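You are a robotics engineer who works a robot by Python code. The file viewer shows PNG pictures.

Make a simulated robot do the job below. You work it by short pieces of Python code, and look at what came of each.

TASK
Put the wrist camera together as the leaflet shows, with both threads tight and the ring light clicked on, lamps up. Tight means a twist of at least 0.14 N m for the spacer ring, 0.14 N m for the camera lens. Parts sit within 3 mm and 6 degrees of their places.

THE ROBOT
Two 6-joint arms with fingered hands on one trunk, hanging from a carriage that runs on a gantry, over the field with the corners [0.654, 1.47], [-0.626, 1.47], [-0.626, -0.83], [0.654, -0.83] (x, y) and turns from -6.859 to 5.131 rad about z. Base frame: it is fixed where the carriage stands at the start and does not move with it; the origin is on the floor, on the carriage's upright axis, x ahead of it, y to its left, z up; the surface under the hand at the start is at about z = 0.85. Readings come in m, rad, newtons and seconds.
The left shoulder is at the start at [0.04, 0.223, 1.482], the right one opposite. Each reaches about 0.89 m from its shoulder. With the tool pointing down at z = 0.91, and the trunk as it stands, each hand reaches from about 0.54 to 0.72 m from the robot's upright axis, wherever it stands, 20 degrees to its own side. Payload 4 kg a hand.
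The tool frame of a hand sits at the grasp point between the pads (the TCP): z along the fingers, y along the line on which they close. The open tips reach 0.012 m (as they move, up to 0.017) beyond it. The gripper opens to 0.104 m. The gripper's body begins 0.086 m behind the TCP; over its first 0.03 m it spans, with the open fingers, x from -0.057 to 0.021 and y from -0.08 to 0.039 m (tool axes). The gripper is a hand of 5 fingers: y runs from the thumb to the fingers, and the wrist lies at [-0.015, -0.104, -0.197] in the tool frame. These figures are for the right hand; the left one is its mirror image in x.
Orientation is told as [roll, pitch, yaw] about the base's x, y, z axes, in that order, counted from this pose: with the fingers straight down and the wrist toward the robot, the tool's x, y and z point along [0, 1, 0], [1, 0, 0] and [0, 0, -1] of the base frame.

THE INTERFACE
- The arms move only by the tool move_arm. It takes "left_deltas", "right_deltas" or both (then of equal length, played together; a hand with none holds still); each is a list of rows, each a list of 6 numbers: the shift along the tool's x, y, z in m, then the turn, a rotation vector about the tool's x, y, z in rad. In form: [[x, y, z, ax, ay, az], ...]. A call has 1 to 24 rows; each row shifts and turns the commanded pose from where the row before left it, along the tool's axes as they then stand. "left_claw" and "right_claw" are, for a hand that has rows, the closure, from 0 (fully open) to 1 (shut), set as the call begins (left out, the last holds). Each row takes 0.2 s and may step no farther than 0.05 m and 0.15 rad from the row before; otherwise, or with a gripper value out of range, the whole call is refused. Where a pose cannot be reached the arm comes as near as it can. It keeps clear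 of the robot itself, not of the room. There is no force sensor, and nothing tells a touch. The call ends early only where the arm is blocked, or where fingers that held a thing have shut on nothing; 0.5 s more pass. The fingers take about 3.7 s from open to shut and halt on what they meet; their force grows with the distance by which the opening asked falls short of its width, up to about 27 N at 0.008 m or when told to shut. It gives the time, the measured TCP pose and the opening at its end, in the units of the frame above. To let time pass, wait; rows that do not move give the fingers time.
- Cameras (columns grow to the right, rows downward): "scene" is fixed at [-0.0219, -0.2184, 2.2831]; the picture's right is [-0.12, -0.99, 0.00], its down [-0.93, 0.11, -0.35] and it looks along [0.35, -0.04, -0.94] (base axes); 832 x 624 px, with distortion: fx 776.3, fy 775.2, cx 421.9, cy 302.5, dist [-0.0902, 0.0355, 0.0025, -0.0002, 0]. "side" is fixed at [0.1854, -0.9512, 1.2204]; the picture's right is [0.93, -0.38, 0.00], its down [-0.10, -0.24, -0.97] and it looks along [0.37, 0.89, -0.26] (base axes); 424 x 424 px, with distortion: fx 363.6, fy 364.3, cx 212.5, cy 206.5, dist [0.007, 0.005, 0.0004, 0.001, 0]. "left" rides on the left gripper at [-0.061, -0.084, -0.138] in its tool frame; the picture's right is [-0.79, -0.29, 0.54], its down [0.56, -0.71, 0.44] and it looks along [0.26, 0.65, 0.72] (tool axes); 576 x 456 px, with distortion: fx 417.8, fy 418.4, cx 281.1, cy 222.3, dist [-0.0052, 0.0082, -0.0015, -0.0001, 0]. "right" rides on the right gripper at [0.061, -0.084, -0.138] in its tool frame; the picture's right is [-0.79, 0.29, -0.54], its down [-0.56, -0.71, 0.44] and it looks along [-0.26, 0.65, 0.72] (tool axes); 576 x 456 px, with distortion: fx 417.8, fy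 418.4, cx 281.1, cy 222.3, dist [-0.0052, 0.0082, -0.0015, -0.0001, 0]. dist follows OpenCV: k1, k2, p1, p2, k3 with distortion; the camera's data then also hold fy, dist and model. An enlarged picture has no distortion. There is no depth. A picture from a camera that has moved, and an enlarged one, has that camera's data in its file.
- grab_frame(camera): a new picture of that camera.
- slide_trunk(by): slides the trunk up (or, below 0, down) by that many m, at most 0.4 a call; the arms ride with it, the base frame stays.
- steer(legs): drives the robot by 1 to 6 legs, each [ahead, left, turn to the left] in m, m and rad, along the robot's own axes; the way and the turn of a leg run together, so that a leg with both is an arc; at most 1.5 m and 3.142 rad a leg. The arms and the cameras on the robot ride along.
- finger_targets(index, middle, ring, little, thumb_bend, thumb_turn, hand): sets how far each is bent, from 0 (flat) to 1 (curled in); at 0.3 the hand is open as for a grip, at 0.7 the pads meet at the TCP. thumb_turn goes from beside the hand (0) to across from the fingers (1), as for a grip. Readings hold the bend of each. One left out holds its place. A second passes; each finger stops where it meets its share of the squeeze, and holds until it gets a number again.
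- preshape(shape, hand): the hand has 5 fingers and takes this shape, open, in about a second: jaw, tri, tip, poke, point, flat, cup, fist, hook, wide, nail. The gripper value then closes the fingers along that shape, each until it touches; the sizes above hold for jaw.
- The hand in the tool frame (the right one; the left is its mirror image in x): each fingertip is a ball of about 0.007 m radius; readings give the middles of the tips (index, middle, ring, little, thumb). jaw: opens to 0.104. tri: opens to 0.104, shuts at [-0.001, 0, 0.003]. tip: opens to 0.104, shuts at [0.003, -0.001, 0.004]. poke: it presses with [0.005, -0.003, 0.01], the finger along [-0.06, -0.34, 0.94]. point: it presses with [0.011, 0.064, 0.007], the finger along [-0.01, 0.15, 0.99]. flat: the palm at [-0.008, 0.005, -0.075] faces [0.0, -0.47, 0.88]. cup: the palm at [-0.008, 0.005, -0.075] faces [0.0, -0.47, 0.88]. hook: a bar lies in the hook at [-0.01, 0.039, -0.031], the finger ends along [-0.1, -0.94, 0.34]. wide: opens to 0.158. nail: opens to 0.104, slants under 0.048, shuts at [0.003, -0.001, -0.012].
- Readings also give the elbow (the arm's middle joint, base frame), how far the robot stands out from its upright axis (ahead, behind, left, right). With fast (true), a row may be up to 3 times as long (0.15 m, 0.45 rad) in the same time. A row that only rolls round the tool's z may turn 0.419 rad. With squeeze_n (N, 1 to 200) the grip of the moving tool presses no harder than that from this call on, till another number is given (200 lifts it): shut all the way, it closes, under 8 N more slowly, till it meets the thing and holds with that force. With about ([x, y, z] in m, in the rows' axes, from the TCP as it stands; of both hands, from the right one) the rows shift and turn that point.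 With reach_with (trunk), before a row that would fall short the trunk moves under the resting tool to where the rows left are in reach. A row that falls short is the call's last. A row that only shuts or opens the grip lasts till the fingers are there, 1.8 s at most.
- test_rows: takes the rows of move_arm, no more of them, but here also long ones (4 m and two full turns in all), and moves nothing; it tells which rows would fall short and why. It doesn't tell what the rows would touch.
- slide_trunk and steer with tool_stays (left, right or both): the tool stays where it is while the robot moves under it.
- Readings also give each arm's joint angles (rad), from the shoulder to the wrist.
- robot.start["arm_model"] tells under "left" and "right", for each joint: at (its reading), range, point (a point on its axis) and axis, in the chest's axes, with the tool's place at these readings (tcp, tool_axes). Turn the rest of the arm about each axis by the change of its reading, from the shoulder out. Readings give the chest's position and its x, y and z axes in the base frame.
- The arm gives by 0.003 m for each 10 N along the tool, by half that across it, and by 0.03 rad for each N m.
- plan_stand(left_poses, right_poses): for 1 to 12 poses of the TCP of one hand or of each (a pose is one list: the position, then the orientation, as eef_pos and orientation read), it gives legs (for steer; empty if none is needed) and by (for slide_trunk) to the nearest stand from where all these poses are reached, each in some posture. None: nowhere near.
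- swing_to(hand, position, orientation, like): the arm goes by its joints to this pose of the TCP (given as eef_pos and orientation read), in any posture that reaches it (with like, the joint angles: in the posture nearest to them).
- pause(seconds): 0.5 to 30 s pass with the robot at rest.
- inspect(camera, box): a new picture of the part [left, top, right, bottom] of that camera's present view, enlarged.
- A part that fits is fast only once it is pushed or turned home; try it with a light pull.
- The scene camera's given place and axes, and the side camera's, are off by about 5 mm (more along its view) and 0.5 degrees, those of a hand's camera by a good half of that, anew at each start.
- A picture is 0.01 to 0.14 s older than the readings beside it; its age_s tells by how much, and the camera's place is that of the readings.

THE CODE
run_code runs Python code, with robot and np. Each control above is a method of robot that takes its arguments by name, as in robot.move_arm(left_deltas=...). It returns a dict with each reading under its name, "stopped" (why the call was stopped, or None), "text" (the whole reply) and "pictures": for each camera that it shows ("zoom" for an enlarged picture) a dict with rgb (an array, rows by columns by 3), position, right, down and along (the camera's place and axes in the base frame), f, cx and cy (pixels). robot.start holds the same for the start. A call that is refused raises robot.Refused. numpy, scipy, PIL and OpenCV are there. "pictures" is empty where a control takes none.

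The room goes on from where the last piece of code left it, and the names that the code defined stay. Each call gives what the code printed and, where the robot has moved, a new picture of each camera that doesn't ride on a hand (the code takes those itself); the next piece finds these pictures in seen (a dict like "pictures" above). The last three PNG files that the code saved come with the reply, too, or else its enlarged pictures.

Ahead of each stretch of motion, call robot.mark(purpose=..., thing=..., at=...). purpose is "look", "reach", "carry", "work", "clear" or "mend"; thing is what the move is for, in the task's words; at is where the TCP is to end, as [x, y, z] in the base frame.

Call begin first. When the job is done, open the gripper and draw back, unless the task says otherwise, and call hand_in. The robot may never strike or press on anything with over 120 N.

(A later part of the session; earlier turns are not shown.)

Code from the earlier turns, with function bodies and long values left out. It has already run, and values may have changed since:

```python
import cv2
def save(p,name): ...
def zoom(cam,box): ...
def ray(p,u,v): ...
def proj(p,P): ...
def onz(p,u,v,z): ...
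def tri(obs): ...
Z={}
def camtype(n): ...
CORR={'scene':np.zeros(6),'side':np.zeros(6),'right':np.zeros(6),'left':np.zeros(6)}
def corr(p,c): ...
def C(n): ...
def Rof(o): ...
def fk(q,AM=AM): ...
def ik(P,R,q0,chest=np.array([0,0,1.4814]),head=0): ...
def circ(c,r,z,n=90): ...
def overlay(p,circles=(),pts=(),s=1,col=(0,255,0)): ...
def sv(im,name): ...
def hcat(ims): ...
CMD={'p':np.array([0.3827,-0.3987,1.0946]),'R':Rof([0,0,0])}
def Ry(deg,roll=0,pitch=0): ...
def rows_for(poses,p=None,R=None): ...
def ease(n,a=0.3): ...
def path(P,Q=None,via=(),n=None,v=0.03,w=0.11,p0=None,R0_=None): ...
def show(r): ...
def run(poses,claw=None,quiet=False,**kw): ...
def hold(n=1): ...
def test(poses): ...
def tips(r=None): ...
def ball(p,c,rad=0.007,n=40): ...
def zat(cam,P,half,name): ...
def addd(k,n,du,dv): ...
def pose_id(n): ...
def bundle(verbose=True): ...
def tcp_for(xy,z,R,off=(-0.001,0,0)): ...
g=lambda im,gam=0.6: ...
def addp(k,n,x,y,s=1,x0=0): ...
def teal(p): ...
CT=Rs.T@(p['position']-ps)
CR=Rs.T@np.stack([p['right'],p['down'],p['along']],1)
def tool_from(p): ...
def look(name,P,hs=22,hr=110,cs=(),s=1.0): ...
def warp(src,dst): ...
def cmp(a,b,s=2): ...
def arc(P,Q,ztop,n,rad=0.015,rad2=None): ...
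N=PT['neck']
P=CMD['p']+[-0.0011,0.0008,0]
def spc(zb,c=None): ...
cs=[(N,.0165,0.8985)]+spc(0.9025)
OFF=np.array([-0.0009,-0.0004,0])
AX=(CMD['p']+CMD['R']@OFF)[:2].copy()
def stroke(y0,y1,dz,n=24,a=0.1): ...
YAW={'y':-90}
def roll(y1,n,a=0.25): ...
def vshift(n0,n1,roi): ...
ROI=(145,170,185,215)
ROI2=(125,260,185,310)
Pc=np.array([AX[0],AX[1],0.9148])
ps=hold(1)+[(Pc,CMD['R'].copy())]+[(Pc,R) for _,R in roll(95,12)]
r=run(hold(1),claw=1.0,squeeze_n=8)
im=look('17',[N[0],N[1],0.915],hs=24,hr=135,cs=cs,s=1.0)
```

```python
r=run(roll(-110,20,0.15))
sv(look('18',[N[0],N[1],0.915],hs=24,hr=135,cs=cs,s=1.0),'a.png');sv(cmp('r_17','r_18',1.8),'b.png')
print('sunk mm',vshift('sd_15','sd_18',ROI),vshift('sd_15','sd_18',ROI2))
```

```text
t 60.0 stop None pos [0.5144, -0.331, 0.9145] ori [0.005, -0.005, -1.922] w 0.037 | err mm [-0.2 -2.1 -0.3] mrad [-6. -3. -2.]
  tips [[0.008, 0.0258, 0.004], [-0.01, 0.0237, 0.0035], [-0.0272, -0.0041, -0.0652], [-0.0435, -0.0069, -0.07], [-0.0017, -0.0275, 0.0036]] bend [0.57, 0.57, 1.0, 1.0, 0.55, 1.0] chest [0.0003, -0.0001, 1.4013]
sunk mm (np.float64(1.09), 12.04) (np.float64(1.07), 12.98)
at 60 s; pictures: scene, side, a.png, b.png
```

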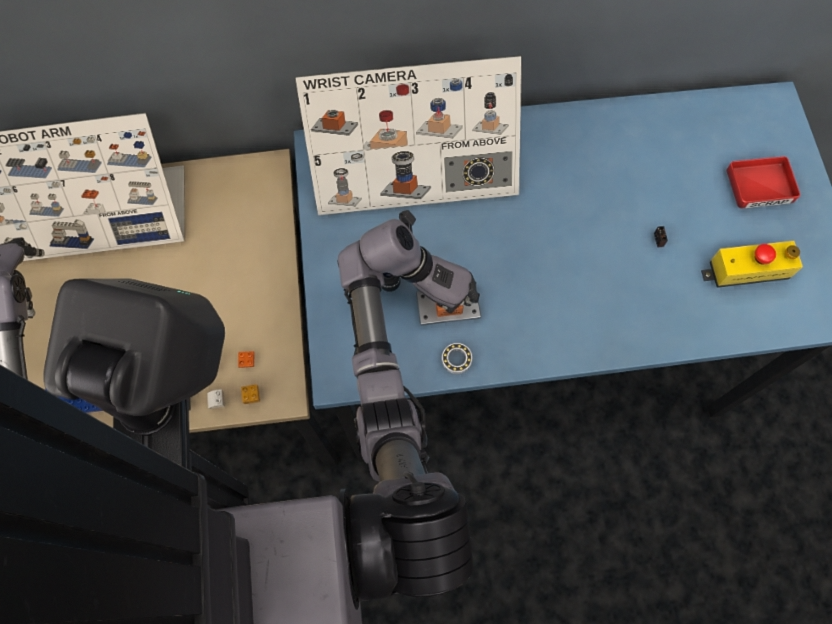

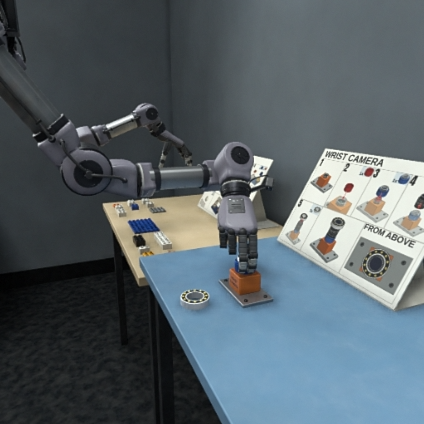

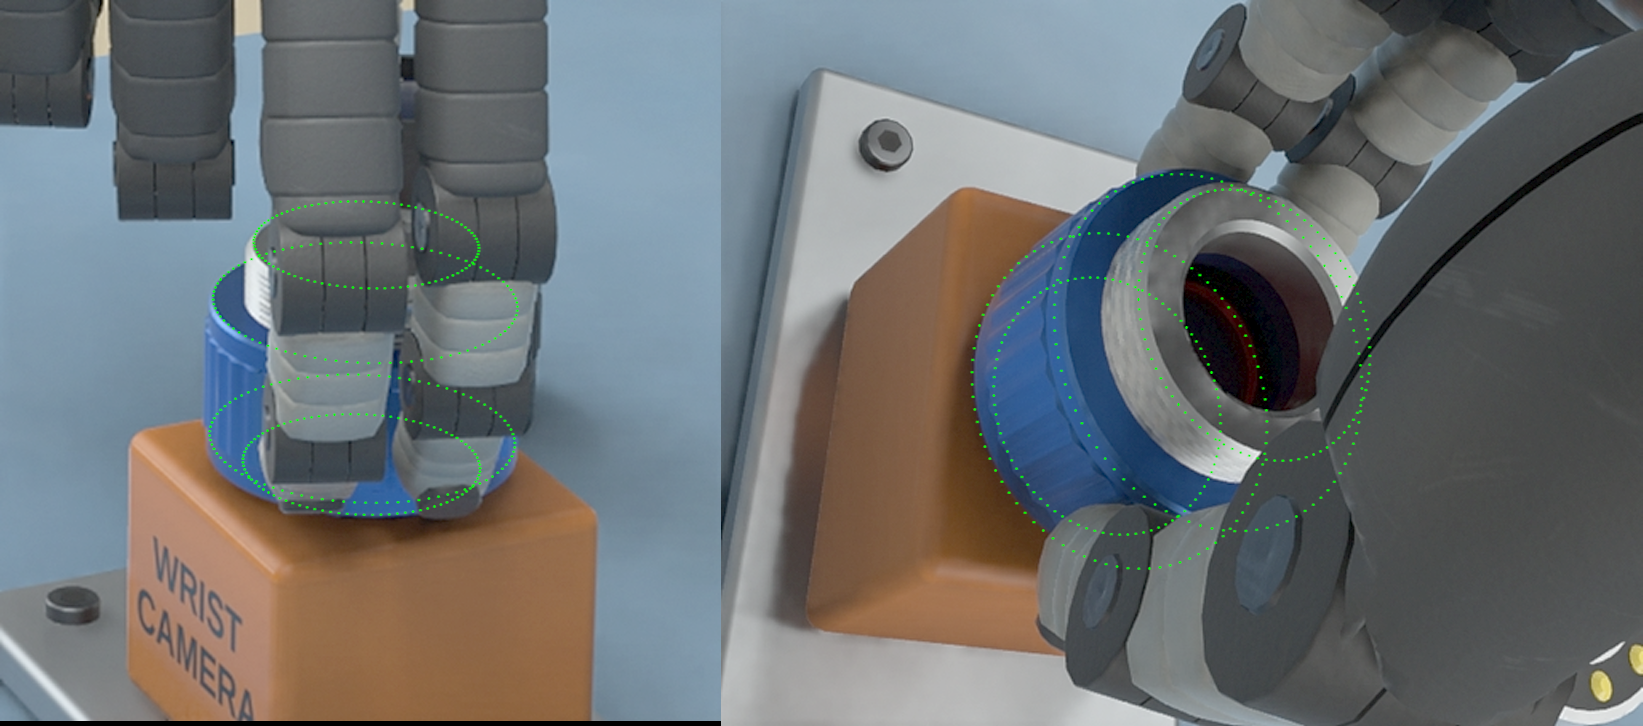

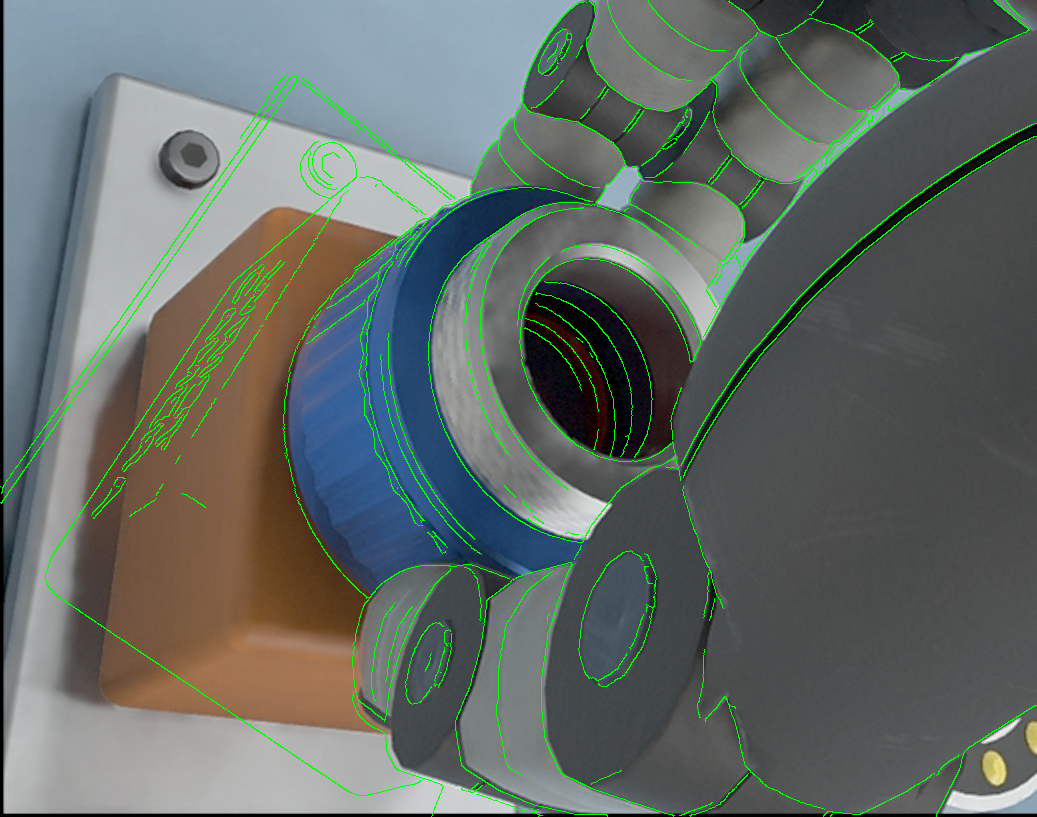

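```python
ROI=(118,160,155,210);ROI2=(118,255,150,305)
def regrip(z,y=95,sq=8,claw=0.49):
    Pc=np.array([AX[0],AX[1],z]);n=max(4,int(np.ceil(abs(y-YAW['y'])/16)))
    ps=hold(1)+([(Pc,CMD['R'].copy())] if np.linalg.norm(Pc-CMD['p'])>1e-5 else [])+[(Pc,R) for _,R in roll(y,n)]
    r=run(ps,claw=claw,quiet=True)
    if r['stopped']:raise RuntimeError('stopped')
    return run(hold(1),claw=1.0,squeeze_n=sq)
robot.mark(purpose='work',thing='spacer ring',at=[AX[0],AX[1],0.9148])
regrip(0.9148)
im=look('19',[N[0],N[1],0.915],hs=24,hr=135,cs=cs,s=1.0);print('sunk mm',vshift('sd_15','sd_19',ROI),vshift('sd_15','sd_19',ROI2))
r=run(roll(-110,20,0.15))
sv(look('20',[N[0],N[1],0.915],hs=24,hr=135,cs=cs,s=1.0),'a.png');sv(cmp('r_19','r_20',1.8),'b.png')
print('sunk mm',vshift('sd_15','sd_20',ROI),vshift('sd_15','sd_20',ROI2))
```

```text
t 65.9 stop None pos [0.5138, -0.329, 0.9174] ori [0.002, -0.001, 1.655] w 0.0356 | err mm [-0.8 -0.1  2.6] mrad [ 1.  2. -3.]
  tips [[0.0079, 0.0235, 0.0036], [-0.0094, 0.0229, 0.0044], [-0.0261, -0.0063, -0.0611], [-0.0421, -0.009, -0.0658], [0.0004, -0.0271, 0.0035]] bend [0.57, 0.58, 0.99, 0.99, 0.56, 1.0] chest [0.0006, 0.0001, 1.4013]
sunk mm (np.float64(1.07), 1.09) (np.float64(1.02), 2.55)
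t 70.4 stop None pos [0.5137, -0.3298, 0.9165] ori [0.003, -0.001, -1.92] w 0.0342 | err mm [-0.9 -0.9  1.7] mrad [-2. -2. -0.]
  tips [[0.0075, 0.0249, 0.003], [-0.0101, 0.0242, 0.0037], [-0.0273, -0.0054, -0.0648], [-0.0423, -0.0071, -0.0712], [0.0004, -0.0271, 0.0035]] bend [0.56, 0.57, 1.0, 1.0, 0.57, 1.0] chest [0.0005, -0.0, 1.4013]
sunk mm (np.float64(1.7), 3.05) (np.float64(1.6), 3.77)
at 70 s; pictures: scene, side, a.png, b.png
```

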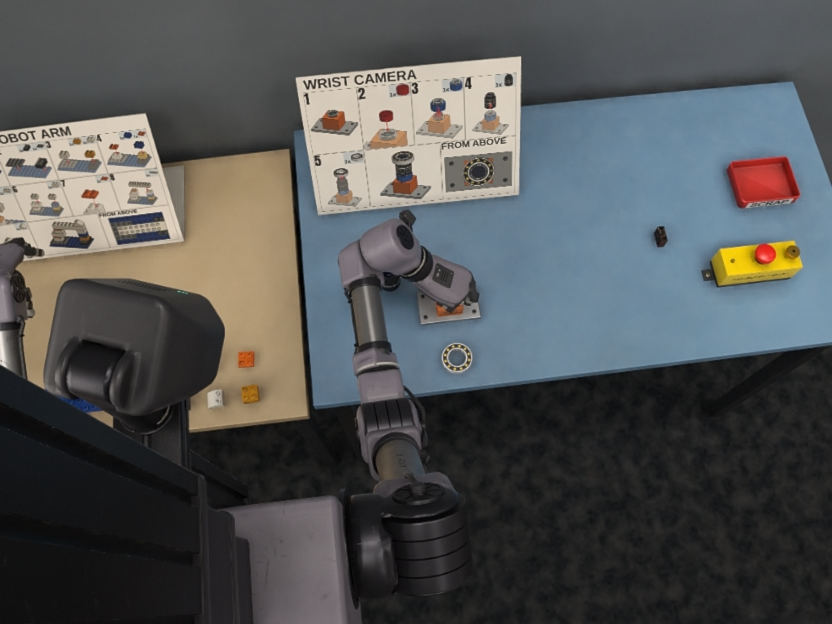

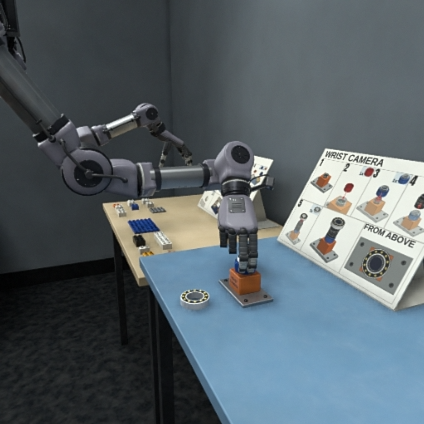

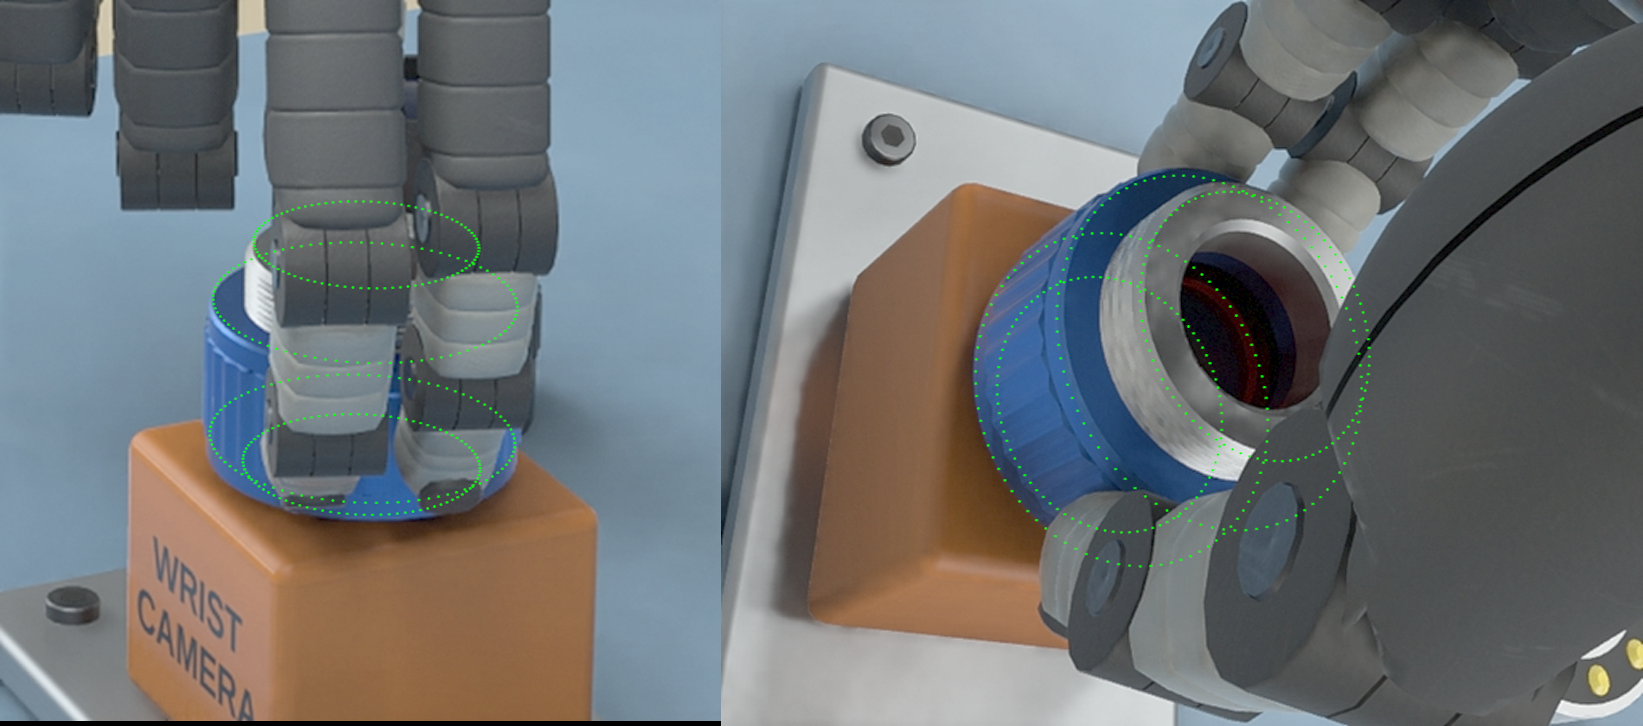

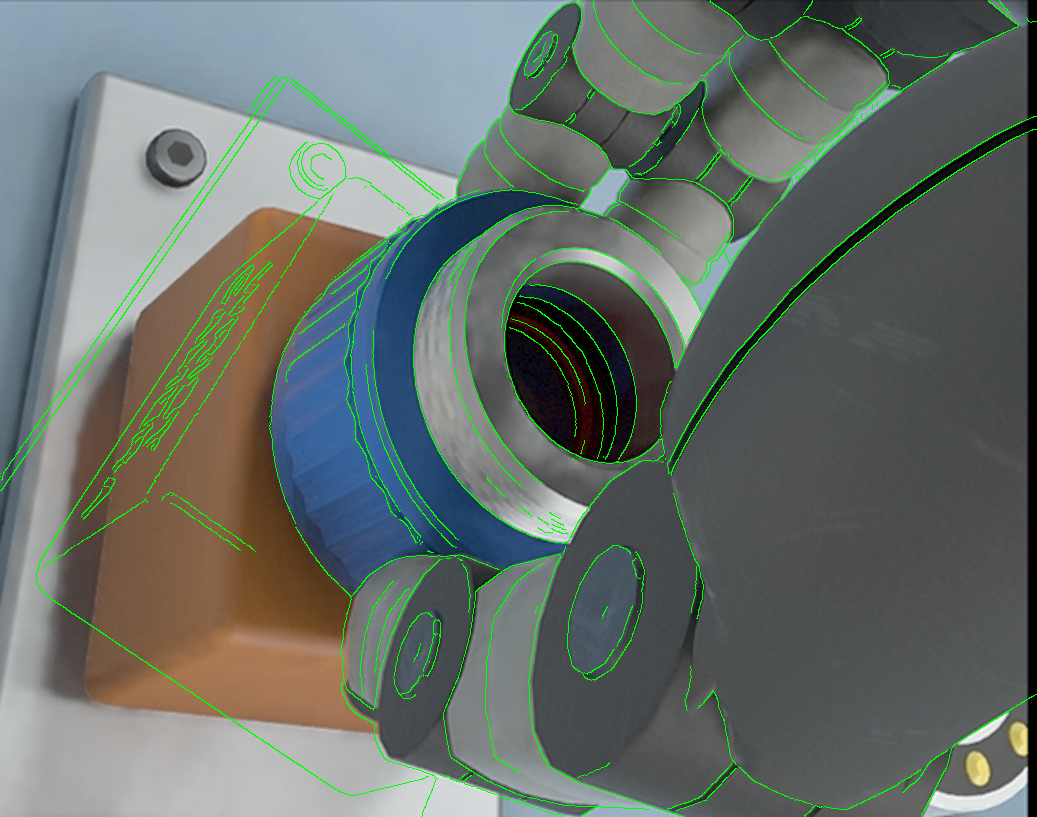

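```python
from scipy.ndimage import map_coordinates
def toolcam(n):
    q=dict(Z[n]);R=Ry(0);M=R@CR;q['position']=R@CT;q['right'],q['down'],q['along']=M[:,0],M[:,1],M[:,2];return corr(q,CORR['right'])
def edgemag(p,s=1.2):
    im=cv2.GaussianBlur(np.sqrt(np.asarray(p['rgb']).astype(np.float32)),(0,0),s)
    return np.sqrt((cv2.Sobel(im,cv2.CV_32F,1,0)**2+cv2.Sobel(im,cv2.CV_32F,0,1)**2).sum(2))
def arcp(r,z,a0,a1,n=60):
    a=np.radians(np.linspace(a0,a1,n));return np.stack([r*np.cos(a),r*np.sin(a),np.full(n,z)],1)
def fitxy(p,model,c0,rng=0.004):
    E=np.minimum(edgemag(p),4);best=(-1,None);c=np.array(c0,float)
    for st,k in ((rng/10,10),(rng/60,6)):
        for dx in np.arange(-k,k+1)*st:
            for dy in np.arange(-k,k+1)*st:
                uv=proj(p,model+c+[dx,dy,0]);s=map_coordinates(E,uv.T[::-1],order=1).mean()
                if s>best[0]:best=(s,c+[dx,dy,0])
        c=best[1]
    return c
def unwrap(p,c,r,z0,z1,a0=70,a1=190,da=0.15,dz=0.0001):
    a=np.radians(np.arange(a0,a1,da));z=np.arange(z1,z0,-dz);A,Zz=np.meshgrid(a,z)
    P=np.stack([c[0]+r*np.cos(A),c[1]+r*np.sin(A),c[2]+Zz],-1).reshape(-1,3);uv=proj(p,P).reshape(*A.shape,2).astype(np.float32)
    return cv2.remap(np.asarray(p['rgb']).astype(np.uint8),uv[...,0],uv[...,1],cv2.INTER_CUBIC)
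def enh(u):
    L=np.log(u.astype(np.float32).mean(2)+8);L=cv2.GaussianBlur(L,(0,0),1.5);H=L-cv2.GaussianBlur(L,(0,0),sigmaX=40,sigmaY=0.1)
    return np.repeat(np.clip(128+H*900,0,255).astype(np.uint8)[...,None],3,2)
MS=np.vstack([arcp(.0165,-.0085,70,190),arcp(.0108,0,70,200),arcp(.0098,-.001,-80,30)])
ims=[]
for n in ('r_17','r_18','r_19','r_20'):
    p=toolcam(n);c=fitxy(p,MS,[0,0,0.0145]);print(n,c.round(4))
    ims.append(enh(unwrap(p,c,.0218,-.024,-.009)));ims.append(np.zeros((4,800,3),np.uint8))
sv(np.concatenate(ims),'a.png');sv(overlay(p,[MS+c],s=1.8),'b.png')
```

```text
r_17 [ 0.0021 -0.0001  0.0145]
r_18 [ 0.0025 -0.0004  0.0145]
r_19 [0.0013 0.0002 0.0145]
r_20 [0.0012 0.0001 0.0145]
at 70 s; pictures: a.png, b.png
```

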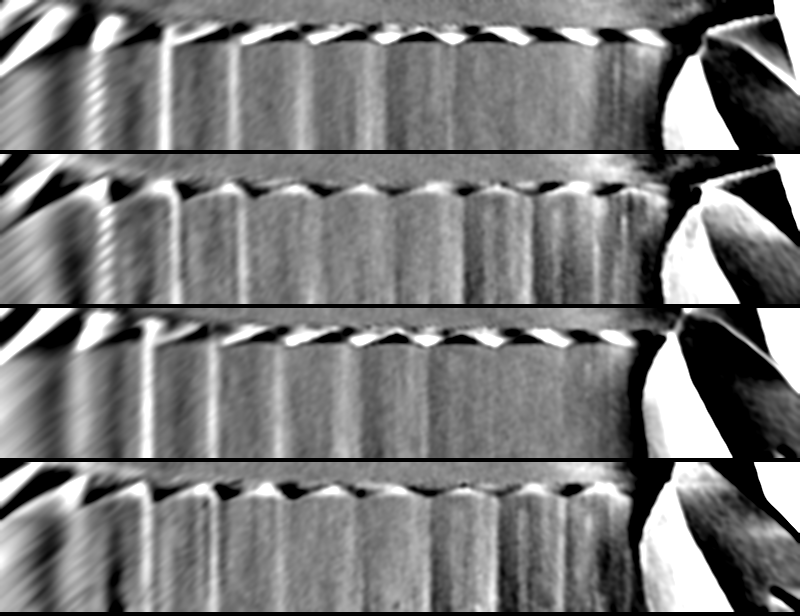

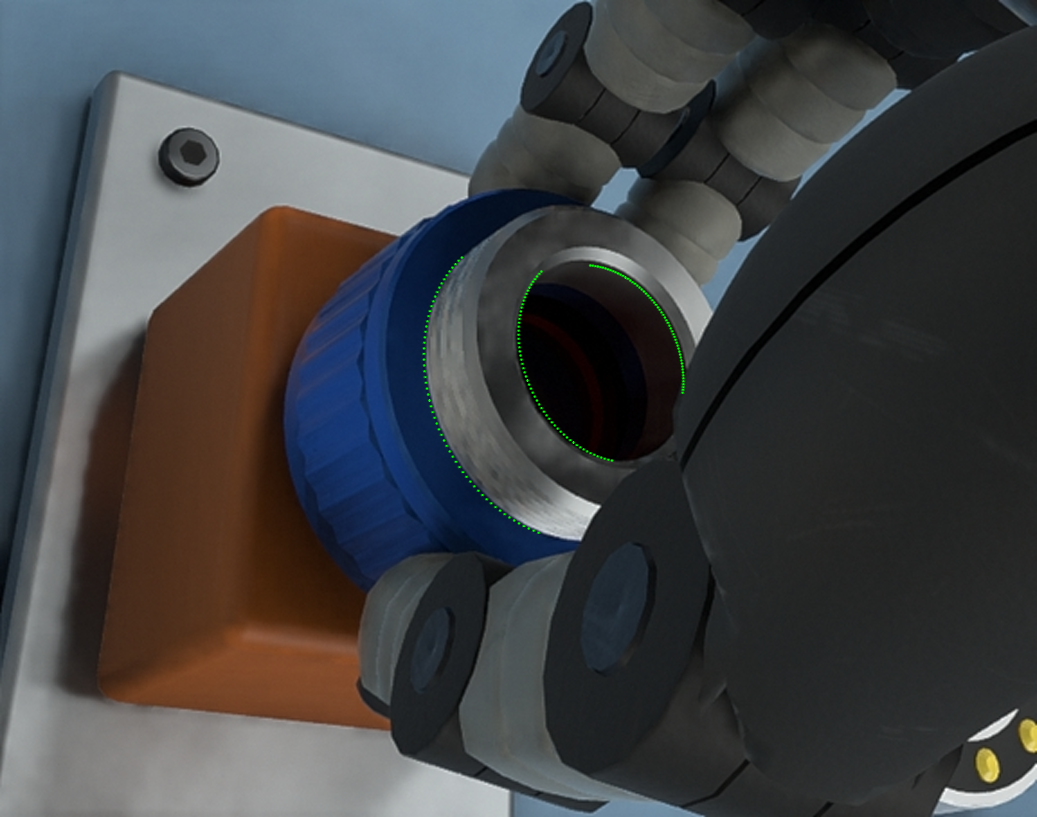

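```python
def ribs(names,model=None,zc=0.0145,r=.0218,zr=(-.022,-.009)):
    ims=[]
    for n in names:
        p=toolcam('r_'+n);c=fitxy(p,MS if model is None else model,[0,0,zc]);print(n,c.round(4))
        ims.append(enh(unwrap(p,c,r,*zr)));ims.append(np.zeros((4,800,3),np.uint8))
    return np.concatenate(ims)
def lk(n):
    im=look(n,[N[0],N[1],0.915],hs=24,hr=135,cs=[(N,.0212,0.8985)],s=1.0);print(n,'sunk mm',vshift('sd_15','sd_'+n,ROI),vshift('sd_15','sd_'+n,ROI2));return im
robot.mark(purpose='work',thing='spacer ring',at=[AX[0],AX[1],0.9138])
regrip(0.9138);lk('21')
r=run(roll(-65,16,0.15))
sv(lk('22'),'a.png');sv(cmp('r_21','r_22',1.5),'b.png');sv(ribs(['21','22']),'c.png')
```

```text
t 76.5 stop None pos [0.5134, -0.3296, 0.9143] ori [0.0, -0.003, 1.657] w 0.0367 | err mm [-1.2 -0.7  0.5] mrad [ 3.  0. -1.]
  tips [[0.0071, 0.024, 0.0041], [-0.0109, 0.0243, 0.0035], [-0.0266, -0.0069, -0.0611], [-0.0423, -0.0096, -0.0659], [0.0006, -0.0266, 0.0028]] bend [0.57, 0.57, 0.99, 0.99, 0.56, 1.0] chest [0.0006, 0.0001, 1.4013]
21 sunk mm (np.float64(1.65), 0.93) (np.float64(1.58), 3.43)
t 80.1 stop None pos [0.5128, -0.3305, 0.9157] ori [0.007, -0.003, -1.135] w 0.0358 | err mm [-1.8 -1.6  1.9] mrad [ 0. -8. -1.]
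  tips [[0.0073, 0.0244, 0.0043], [-0.0109, 0.0243, 0.0035], [-0.0274, -0.0036, -0.0655], [-0.0432, -0.0074, -0.0713], [0.0006, -0.0266, 0.0028]] bend [0.56, 0.57, 1.0, 1.0, 0.56, 1.0] chest [0.0008, -0.0, 1.4014]
22 sunk mm (np.float64(2.34), 3.14) (np.float64(2.01), 4.59)
21 [0.0019 0.0001 0.0145]
22 [0.0025 0.0003 0.0145]
at 80 s; pictures: scene, side, a.png, b.png, c.png
```

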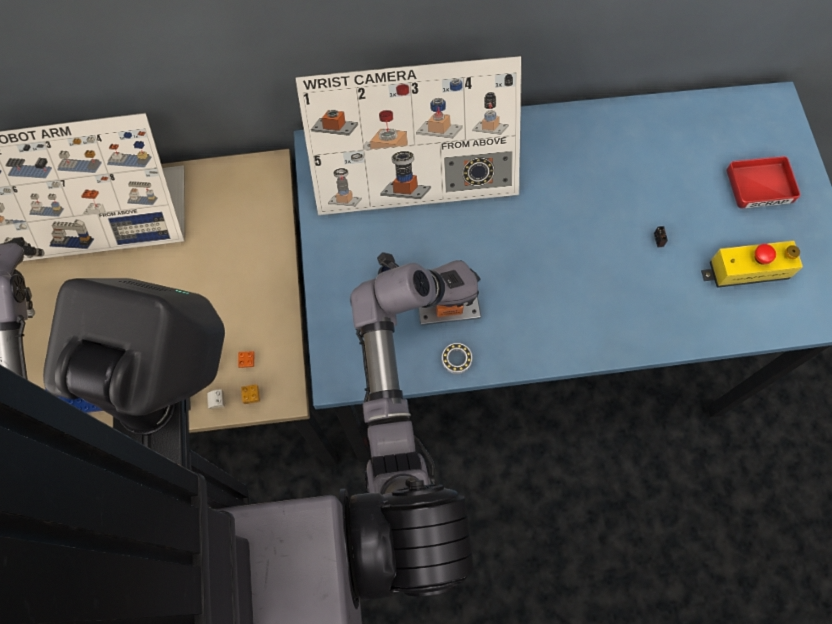

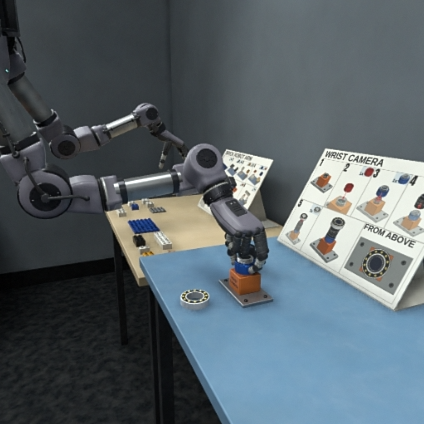

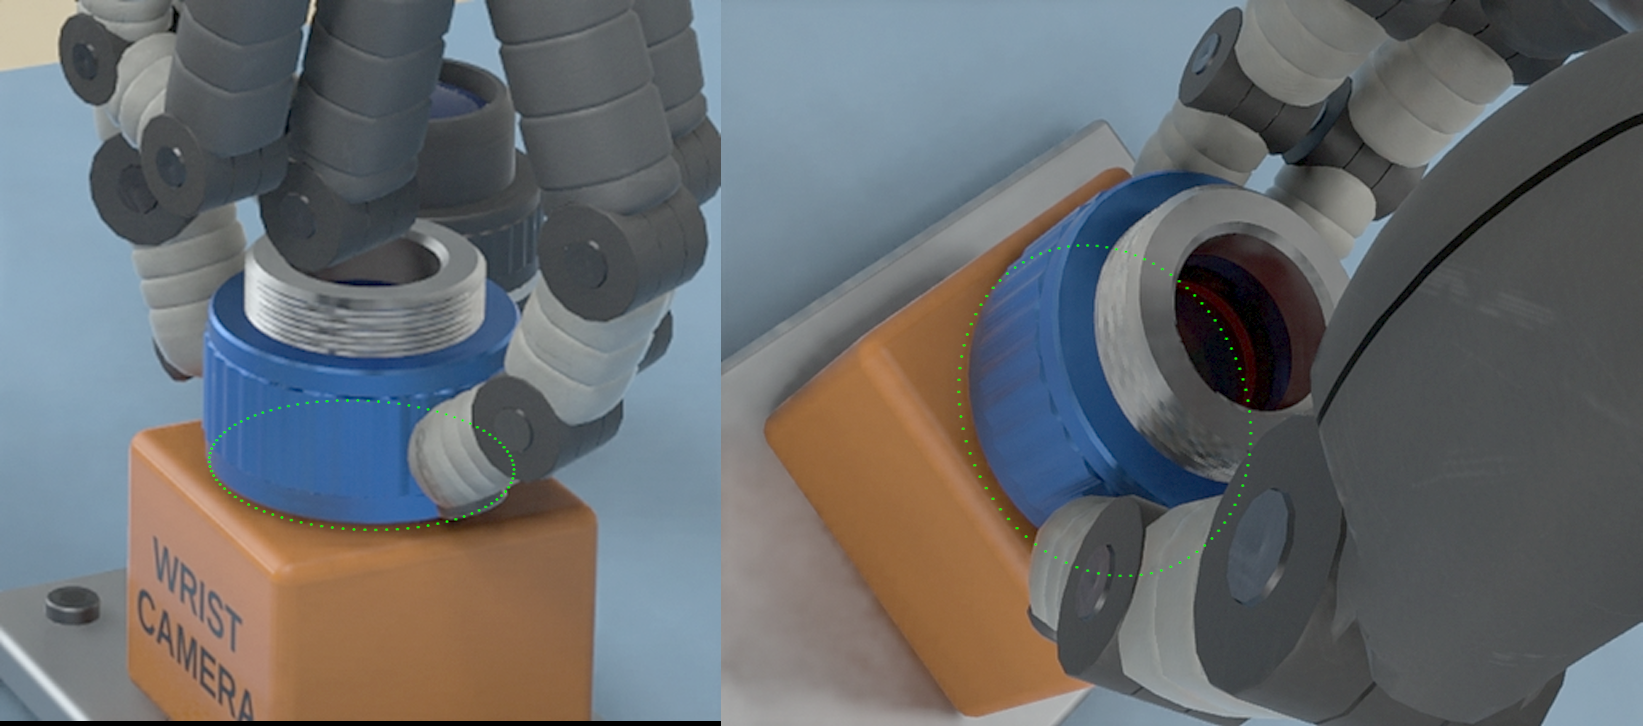

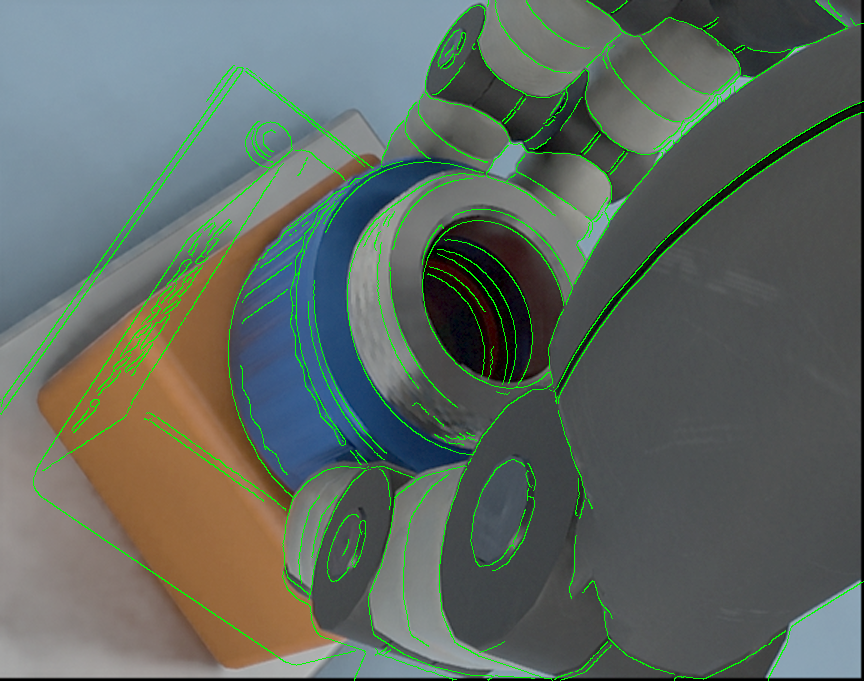

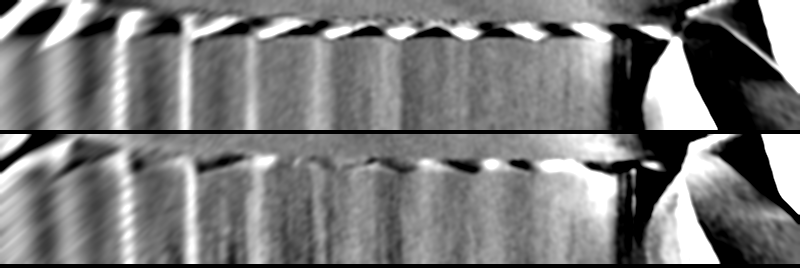

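```python
r=run(roll(-110,5,0.2))
sv(lk('23'),'a.png');sv(cmp('r_21','r_23',1.3),'b.png');sv(ribs(['21','23']),'c.png')
```

```text
t 81.5 stop None pos [0.5129, -0.3304, 0.9156] ori [0.006, -0.003, -1.923] w 0.0358 | err mm [-1.7 -1.5  1.8] mrad [-5. -5. -3.]
  tips [[0.0073, 0.0244, 0.0043], [-0.0109, 0.0243, 0.0035], [-0.0274, -0.0036, -0.0655], [-0.0432, -0.0074, -0.0713], [0.0006, -0.0266, 0.0028]] bend [0.56, 0.57, 1.0, 1.0, 0.56, 1.0] chest [0.0005, 0.0001, 1.4013]
23 sunk mm (np.float64(2.24), 3.15) (np.float64(2.16), 4.28)
21 [0.0019 0.0001 0.0145]
23 [0.0022 0.0002 0.0145]
at 81 s; pictures: scene, side, a.png, b.png, c.png
```

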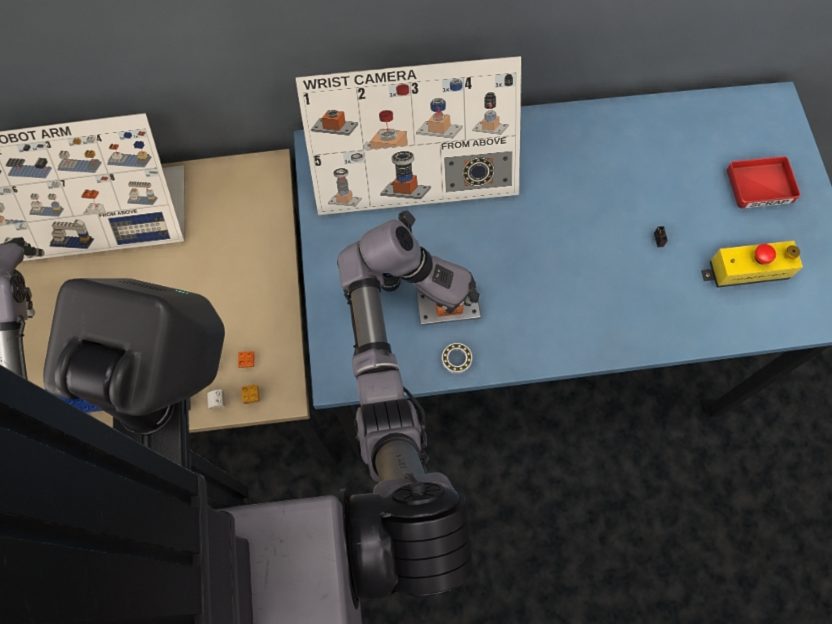

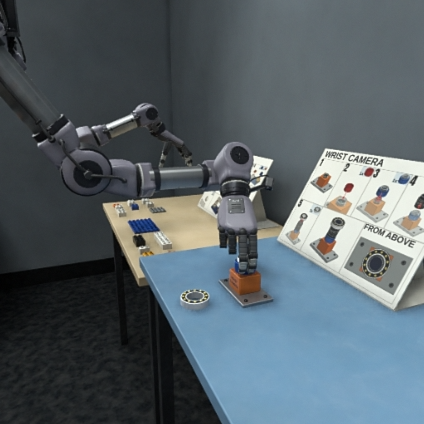

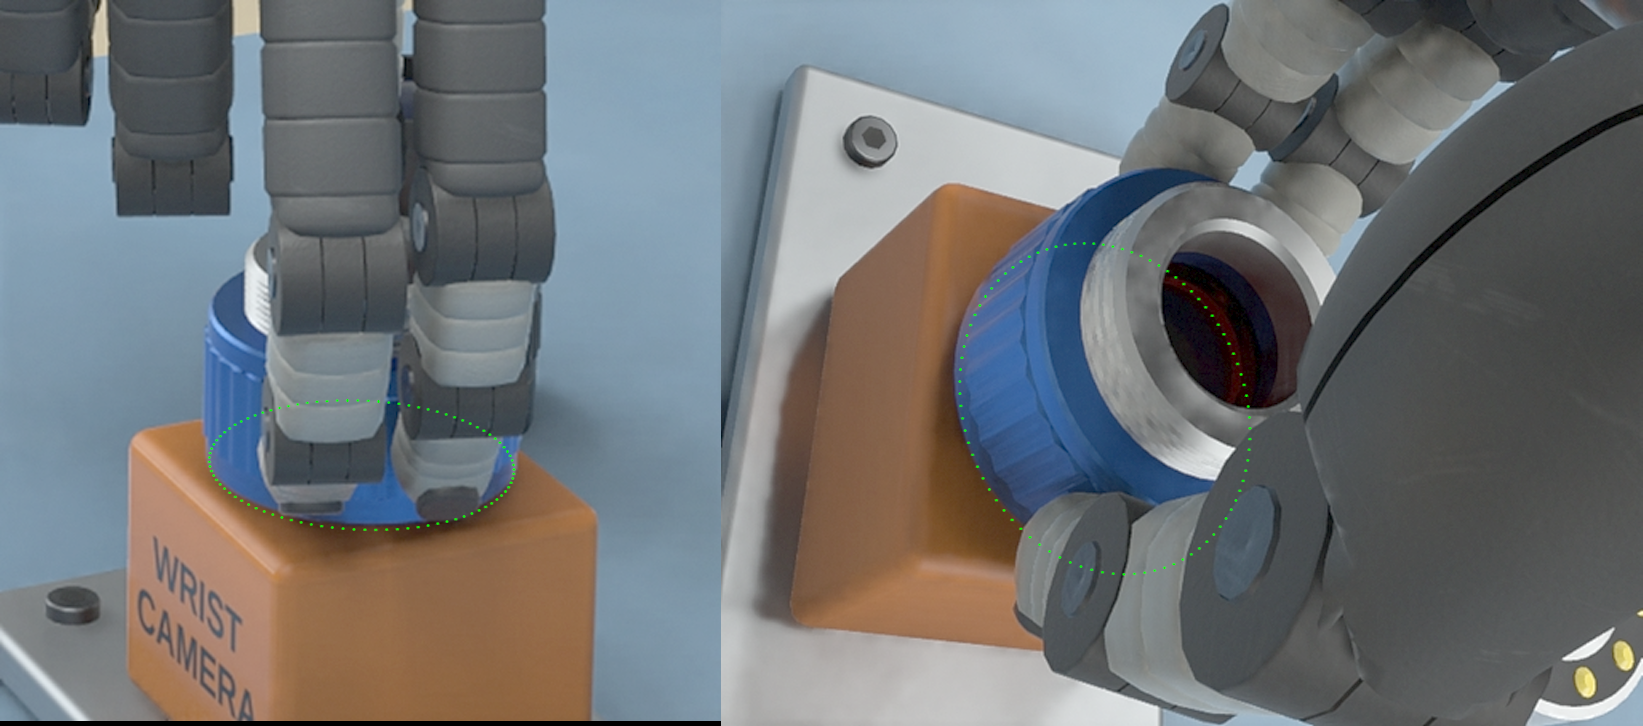

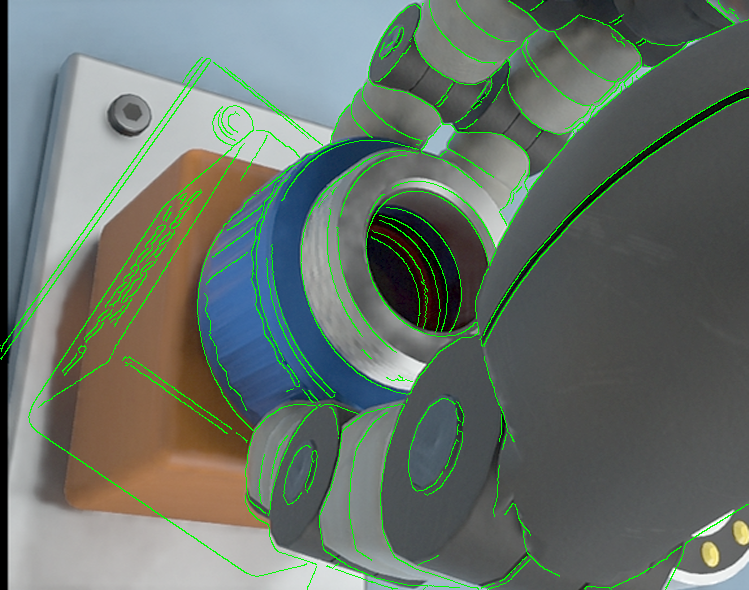

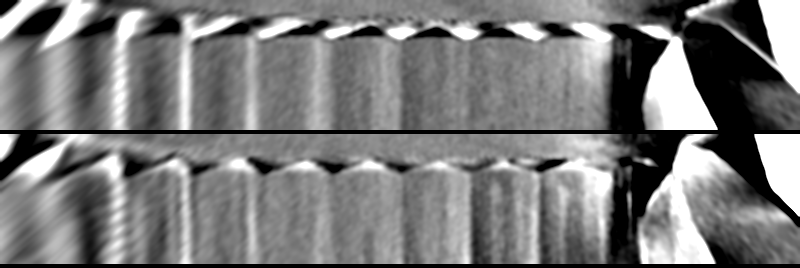

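```python
robot.mark(purpose='work',thing='spacer ring',at=[AX[0],AX[1],0.9130])
regrip(0.9130);lk('24')
r=run(roll(-110,20,0.15))
sv(lk('25'),'a.png');sv(cmp('r_24','r_25',1.3),'b.png');sv(ribs(['24','25']),'c.png')
```

```text
t 87.4 stop None pos [0.5135, -0.3287, 0.9141] ori [0.001, -0.002, 1.659] w 0.0337 | err mm [-1.1  0.2  1.1] mrad [2. 1. 1.]
  tips [[0.0081, 0.0242, 0.0043], [-0.0103, 0.023, 0.004], [-0.0255, -0.0064, -0.0592], [-0.0423, -0.0099, -0.0642], [0.0004, -0.0276, 0.0027]] bend [0.57, 0.58, 0.98, 0.98, 0.56, 1.0] chest [0.0006, 0.0001, 1.4013]
24 sunk mm (np.float64(2.19), 1.18) (np.float64(2.11), 4.42)
t 91.9 stop None pos [0.514, -0.3304, 0.9136] ori [0.001, -0.006, -1.923] w 0.0335 | err mm [-0.6 -1.5  0.6] mrad [-6.  1. -3.]
  tips [[0.0081, 0.0242, 0.0043], [-0.0103, 0.023, 0.004], [-0.0273, -0.0048, -0.0663], [-0.0428, -0.0074, -0.0693], [0.0004, -0.0274, 0.0031]] bend [0.57, 0.57, 1.0, 1.0, 0.56, 1.0] chest [0.0003, -0.0, 1.4013]
25 sunk mm (np.float64(2.85), 2.95) (np.float64(2.67), 4.96)
24 [0.0014 0.0003 0.0145]
25 [0.0018 0.0001 0.0145]
at 92 s; pictures: scene, side, a.png, b.png, c.png
```

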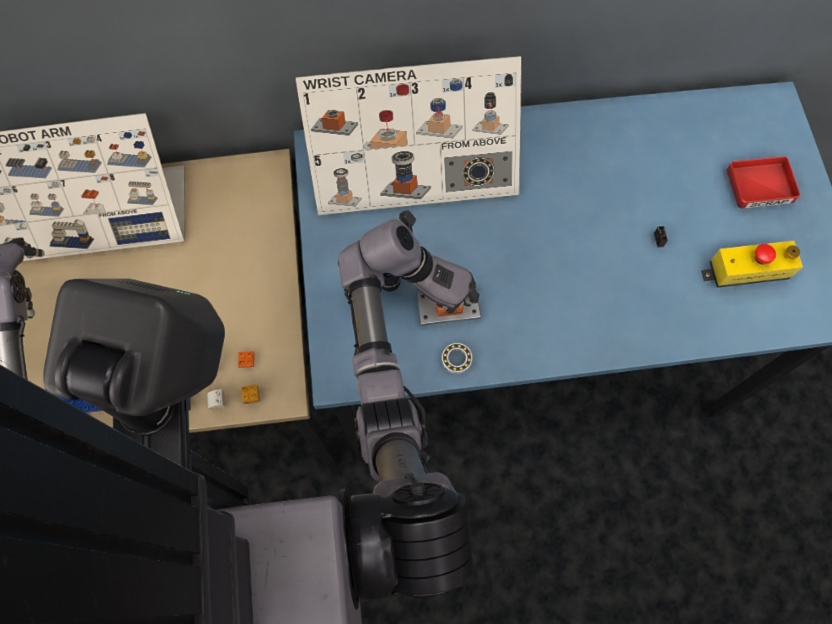

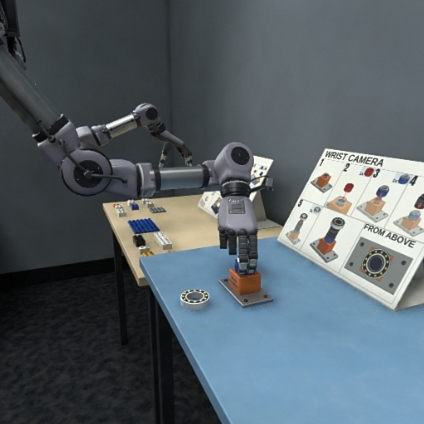

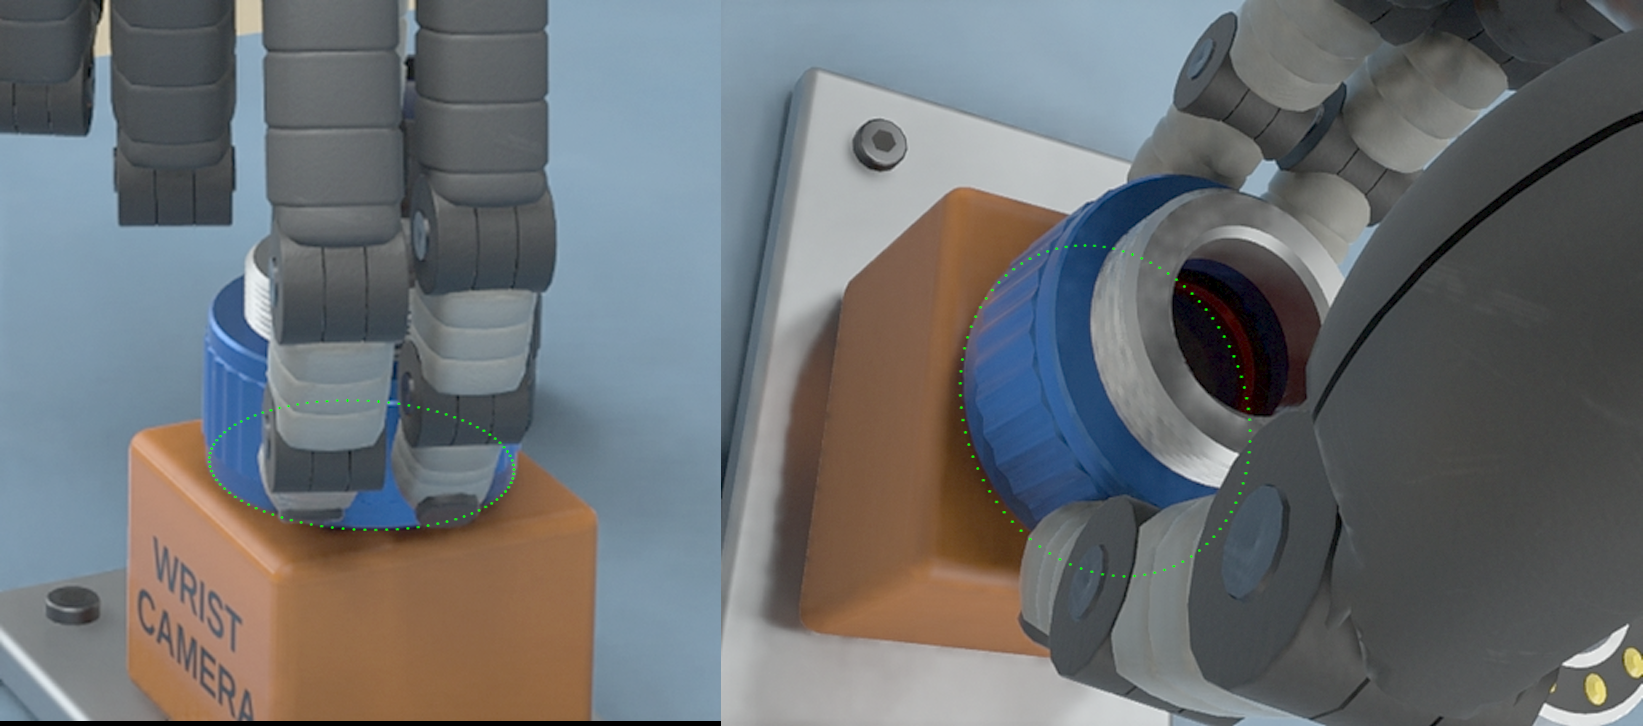

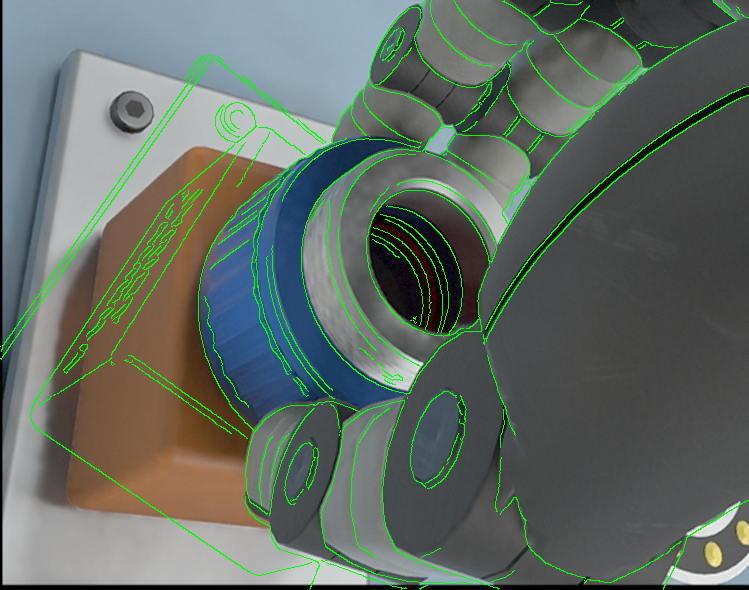

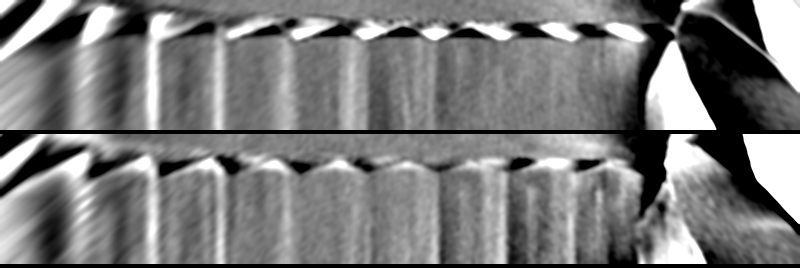

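```python
robot.mark(purpose='work',thing='spacer ring',at=[AX[0],AX[1],0.9122])
regrip(0.9122);lk('26')
r=run(roll(-20,14,0.15))
sv(lk('27'),'a.png');sv(cmp('r_26','r_27',1.3),'b.png');sv(ribs(['26','27']),'c.png')
```

```text
t 97.9 stop None pos [0.514, -0.3291, 0.9133] ori [0.001, -0.002, 1.654] w 0.0355 | err mm [-0.6 -0.2  1.1] mrad [ 2.  1. -4.]
  tips [[0.008, 0.0247, 0.0035], [-0.0098, 0.0239, 0.0048], [-0.0255, -0.0074, -0.0603], [-0.0415, -0.0083, -0.0655], [0.0001, -0.0274, 0.0022]] bend [0.56, 0.57, 0.98, 0.99, 0.56, 1.0] chest [0.0006, 0.0001, 1.4013]
26 sunk mm (np.float64(2.79), 0.97) (np.float64(2.62), 5.1)
t 101.2 stop None pos [0.5156, -0.33, 0.9129] ori [-0.002, -0.005, -0.344] w 0.035 | err mm [ 1.  -1.1  0.7] mrad [-4. -4.  5.]
  tips [[0.0081, 0.0238, 0.0044], [-0.0098, 0.0239, 0.0048], [-0.0264, -0.0041, -0.0663], [-0.0429, -0.0071, -0.0705], [0.0001, -0.0274, 0.0022]] bend [0.57, 0.57, 1.0, 1.0, 0.57, 1.0] chest [0.0006, 0.0002, 1.4014]
27 sunk mm (np.float64(2.97), 11.95) (np.float64(2.87), 6.78)
26 [ 0.003  -0.0005  0.0145]
27 [ 0.0027 -0.0009  0.0145]
at 101 s; pictures: scene, side, a.png, b.png, c.png
```

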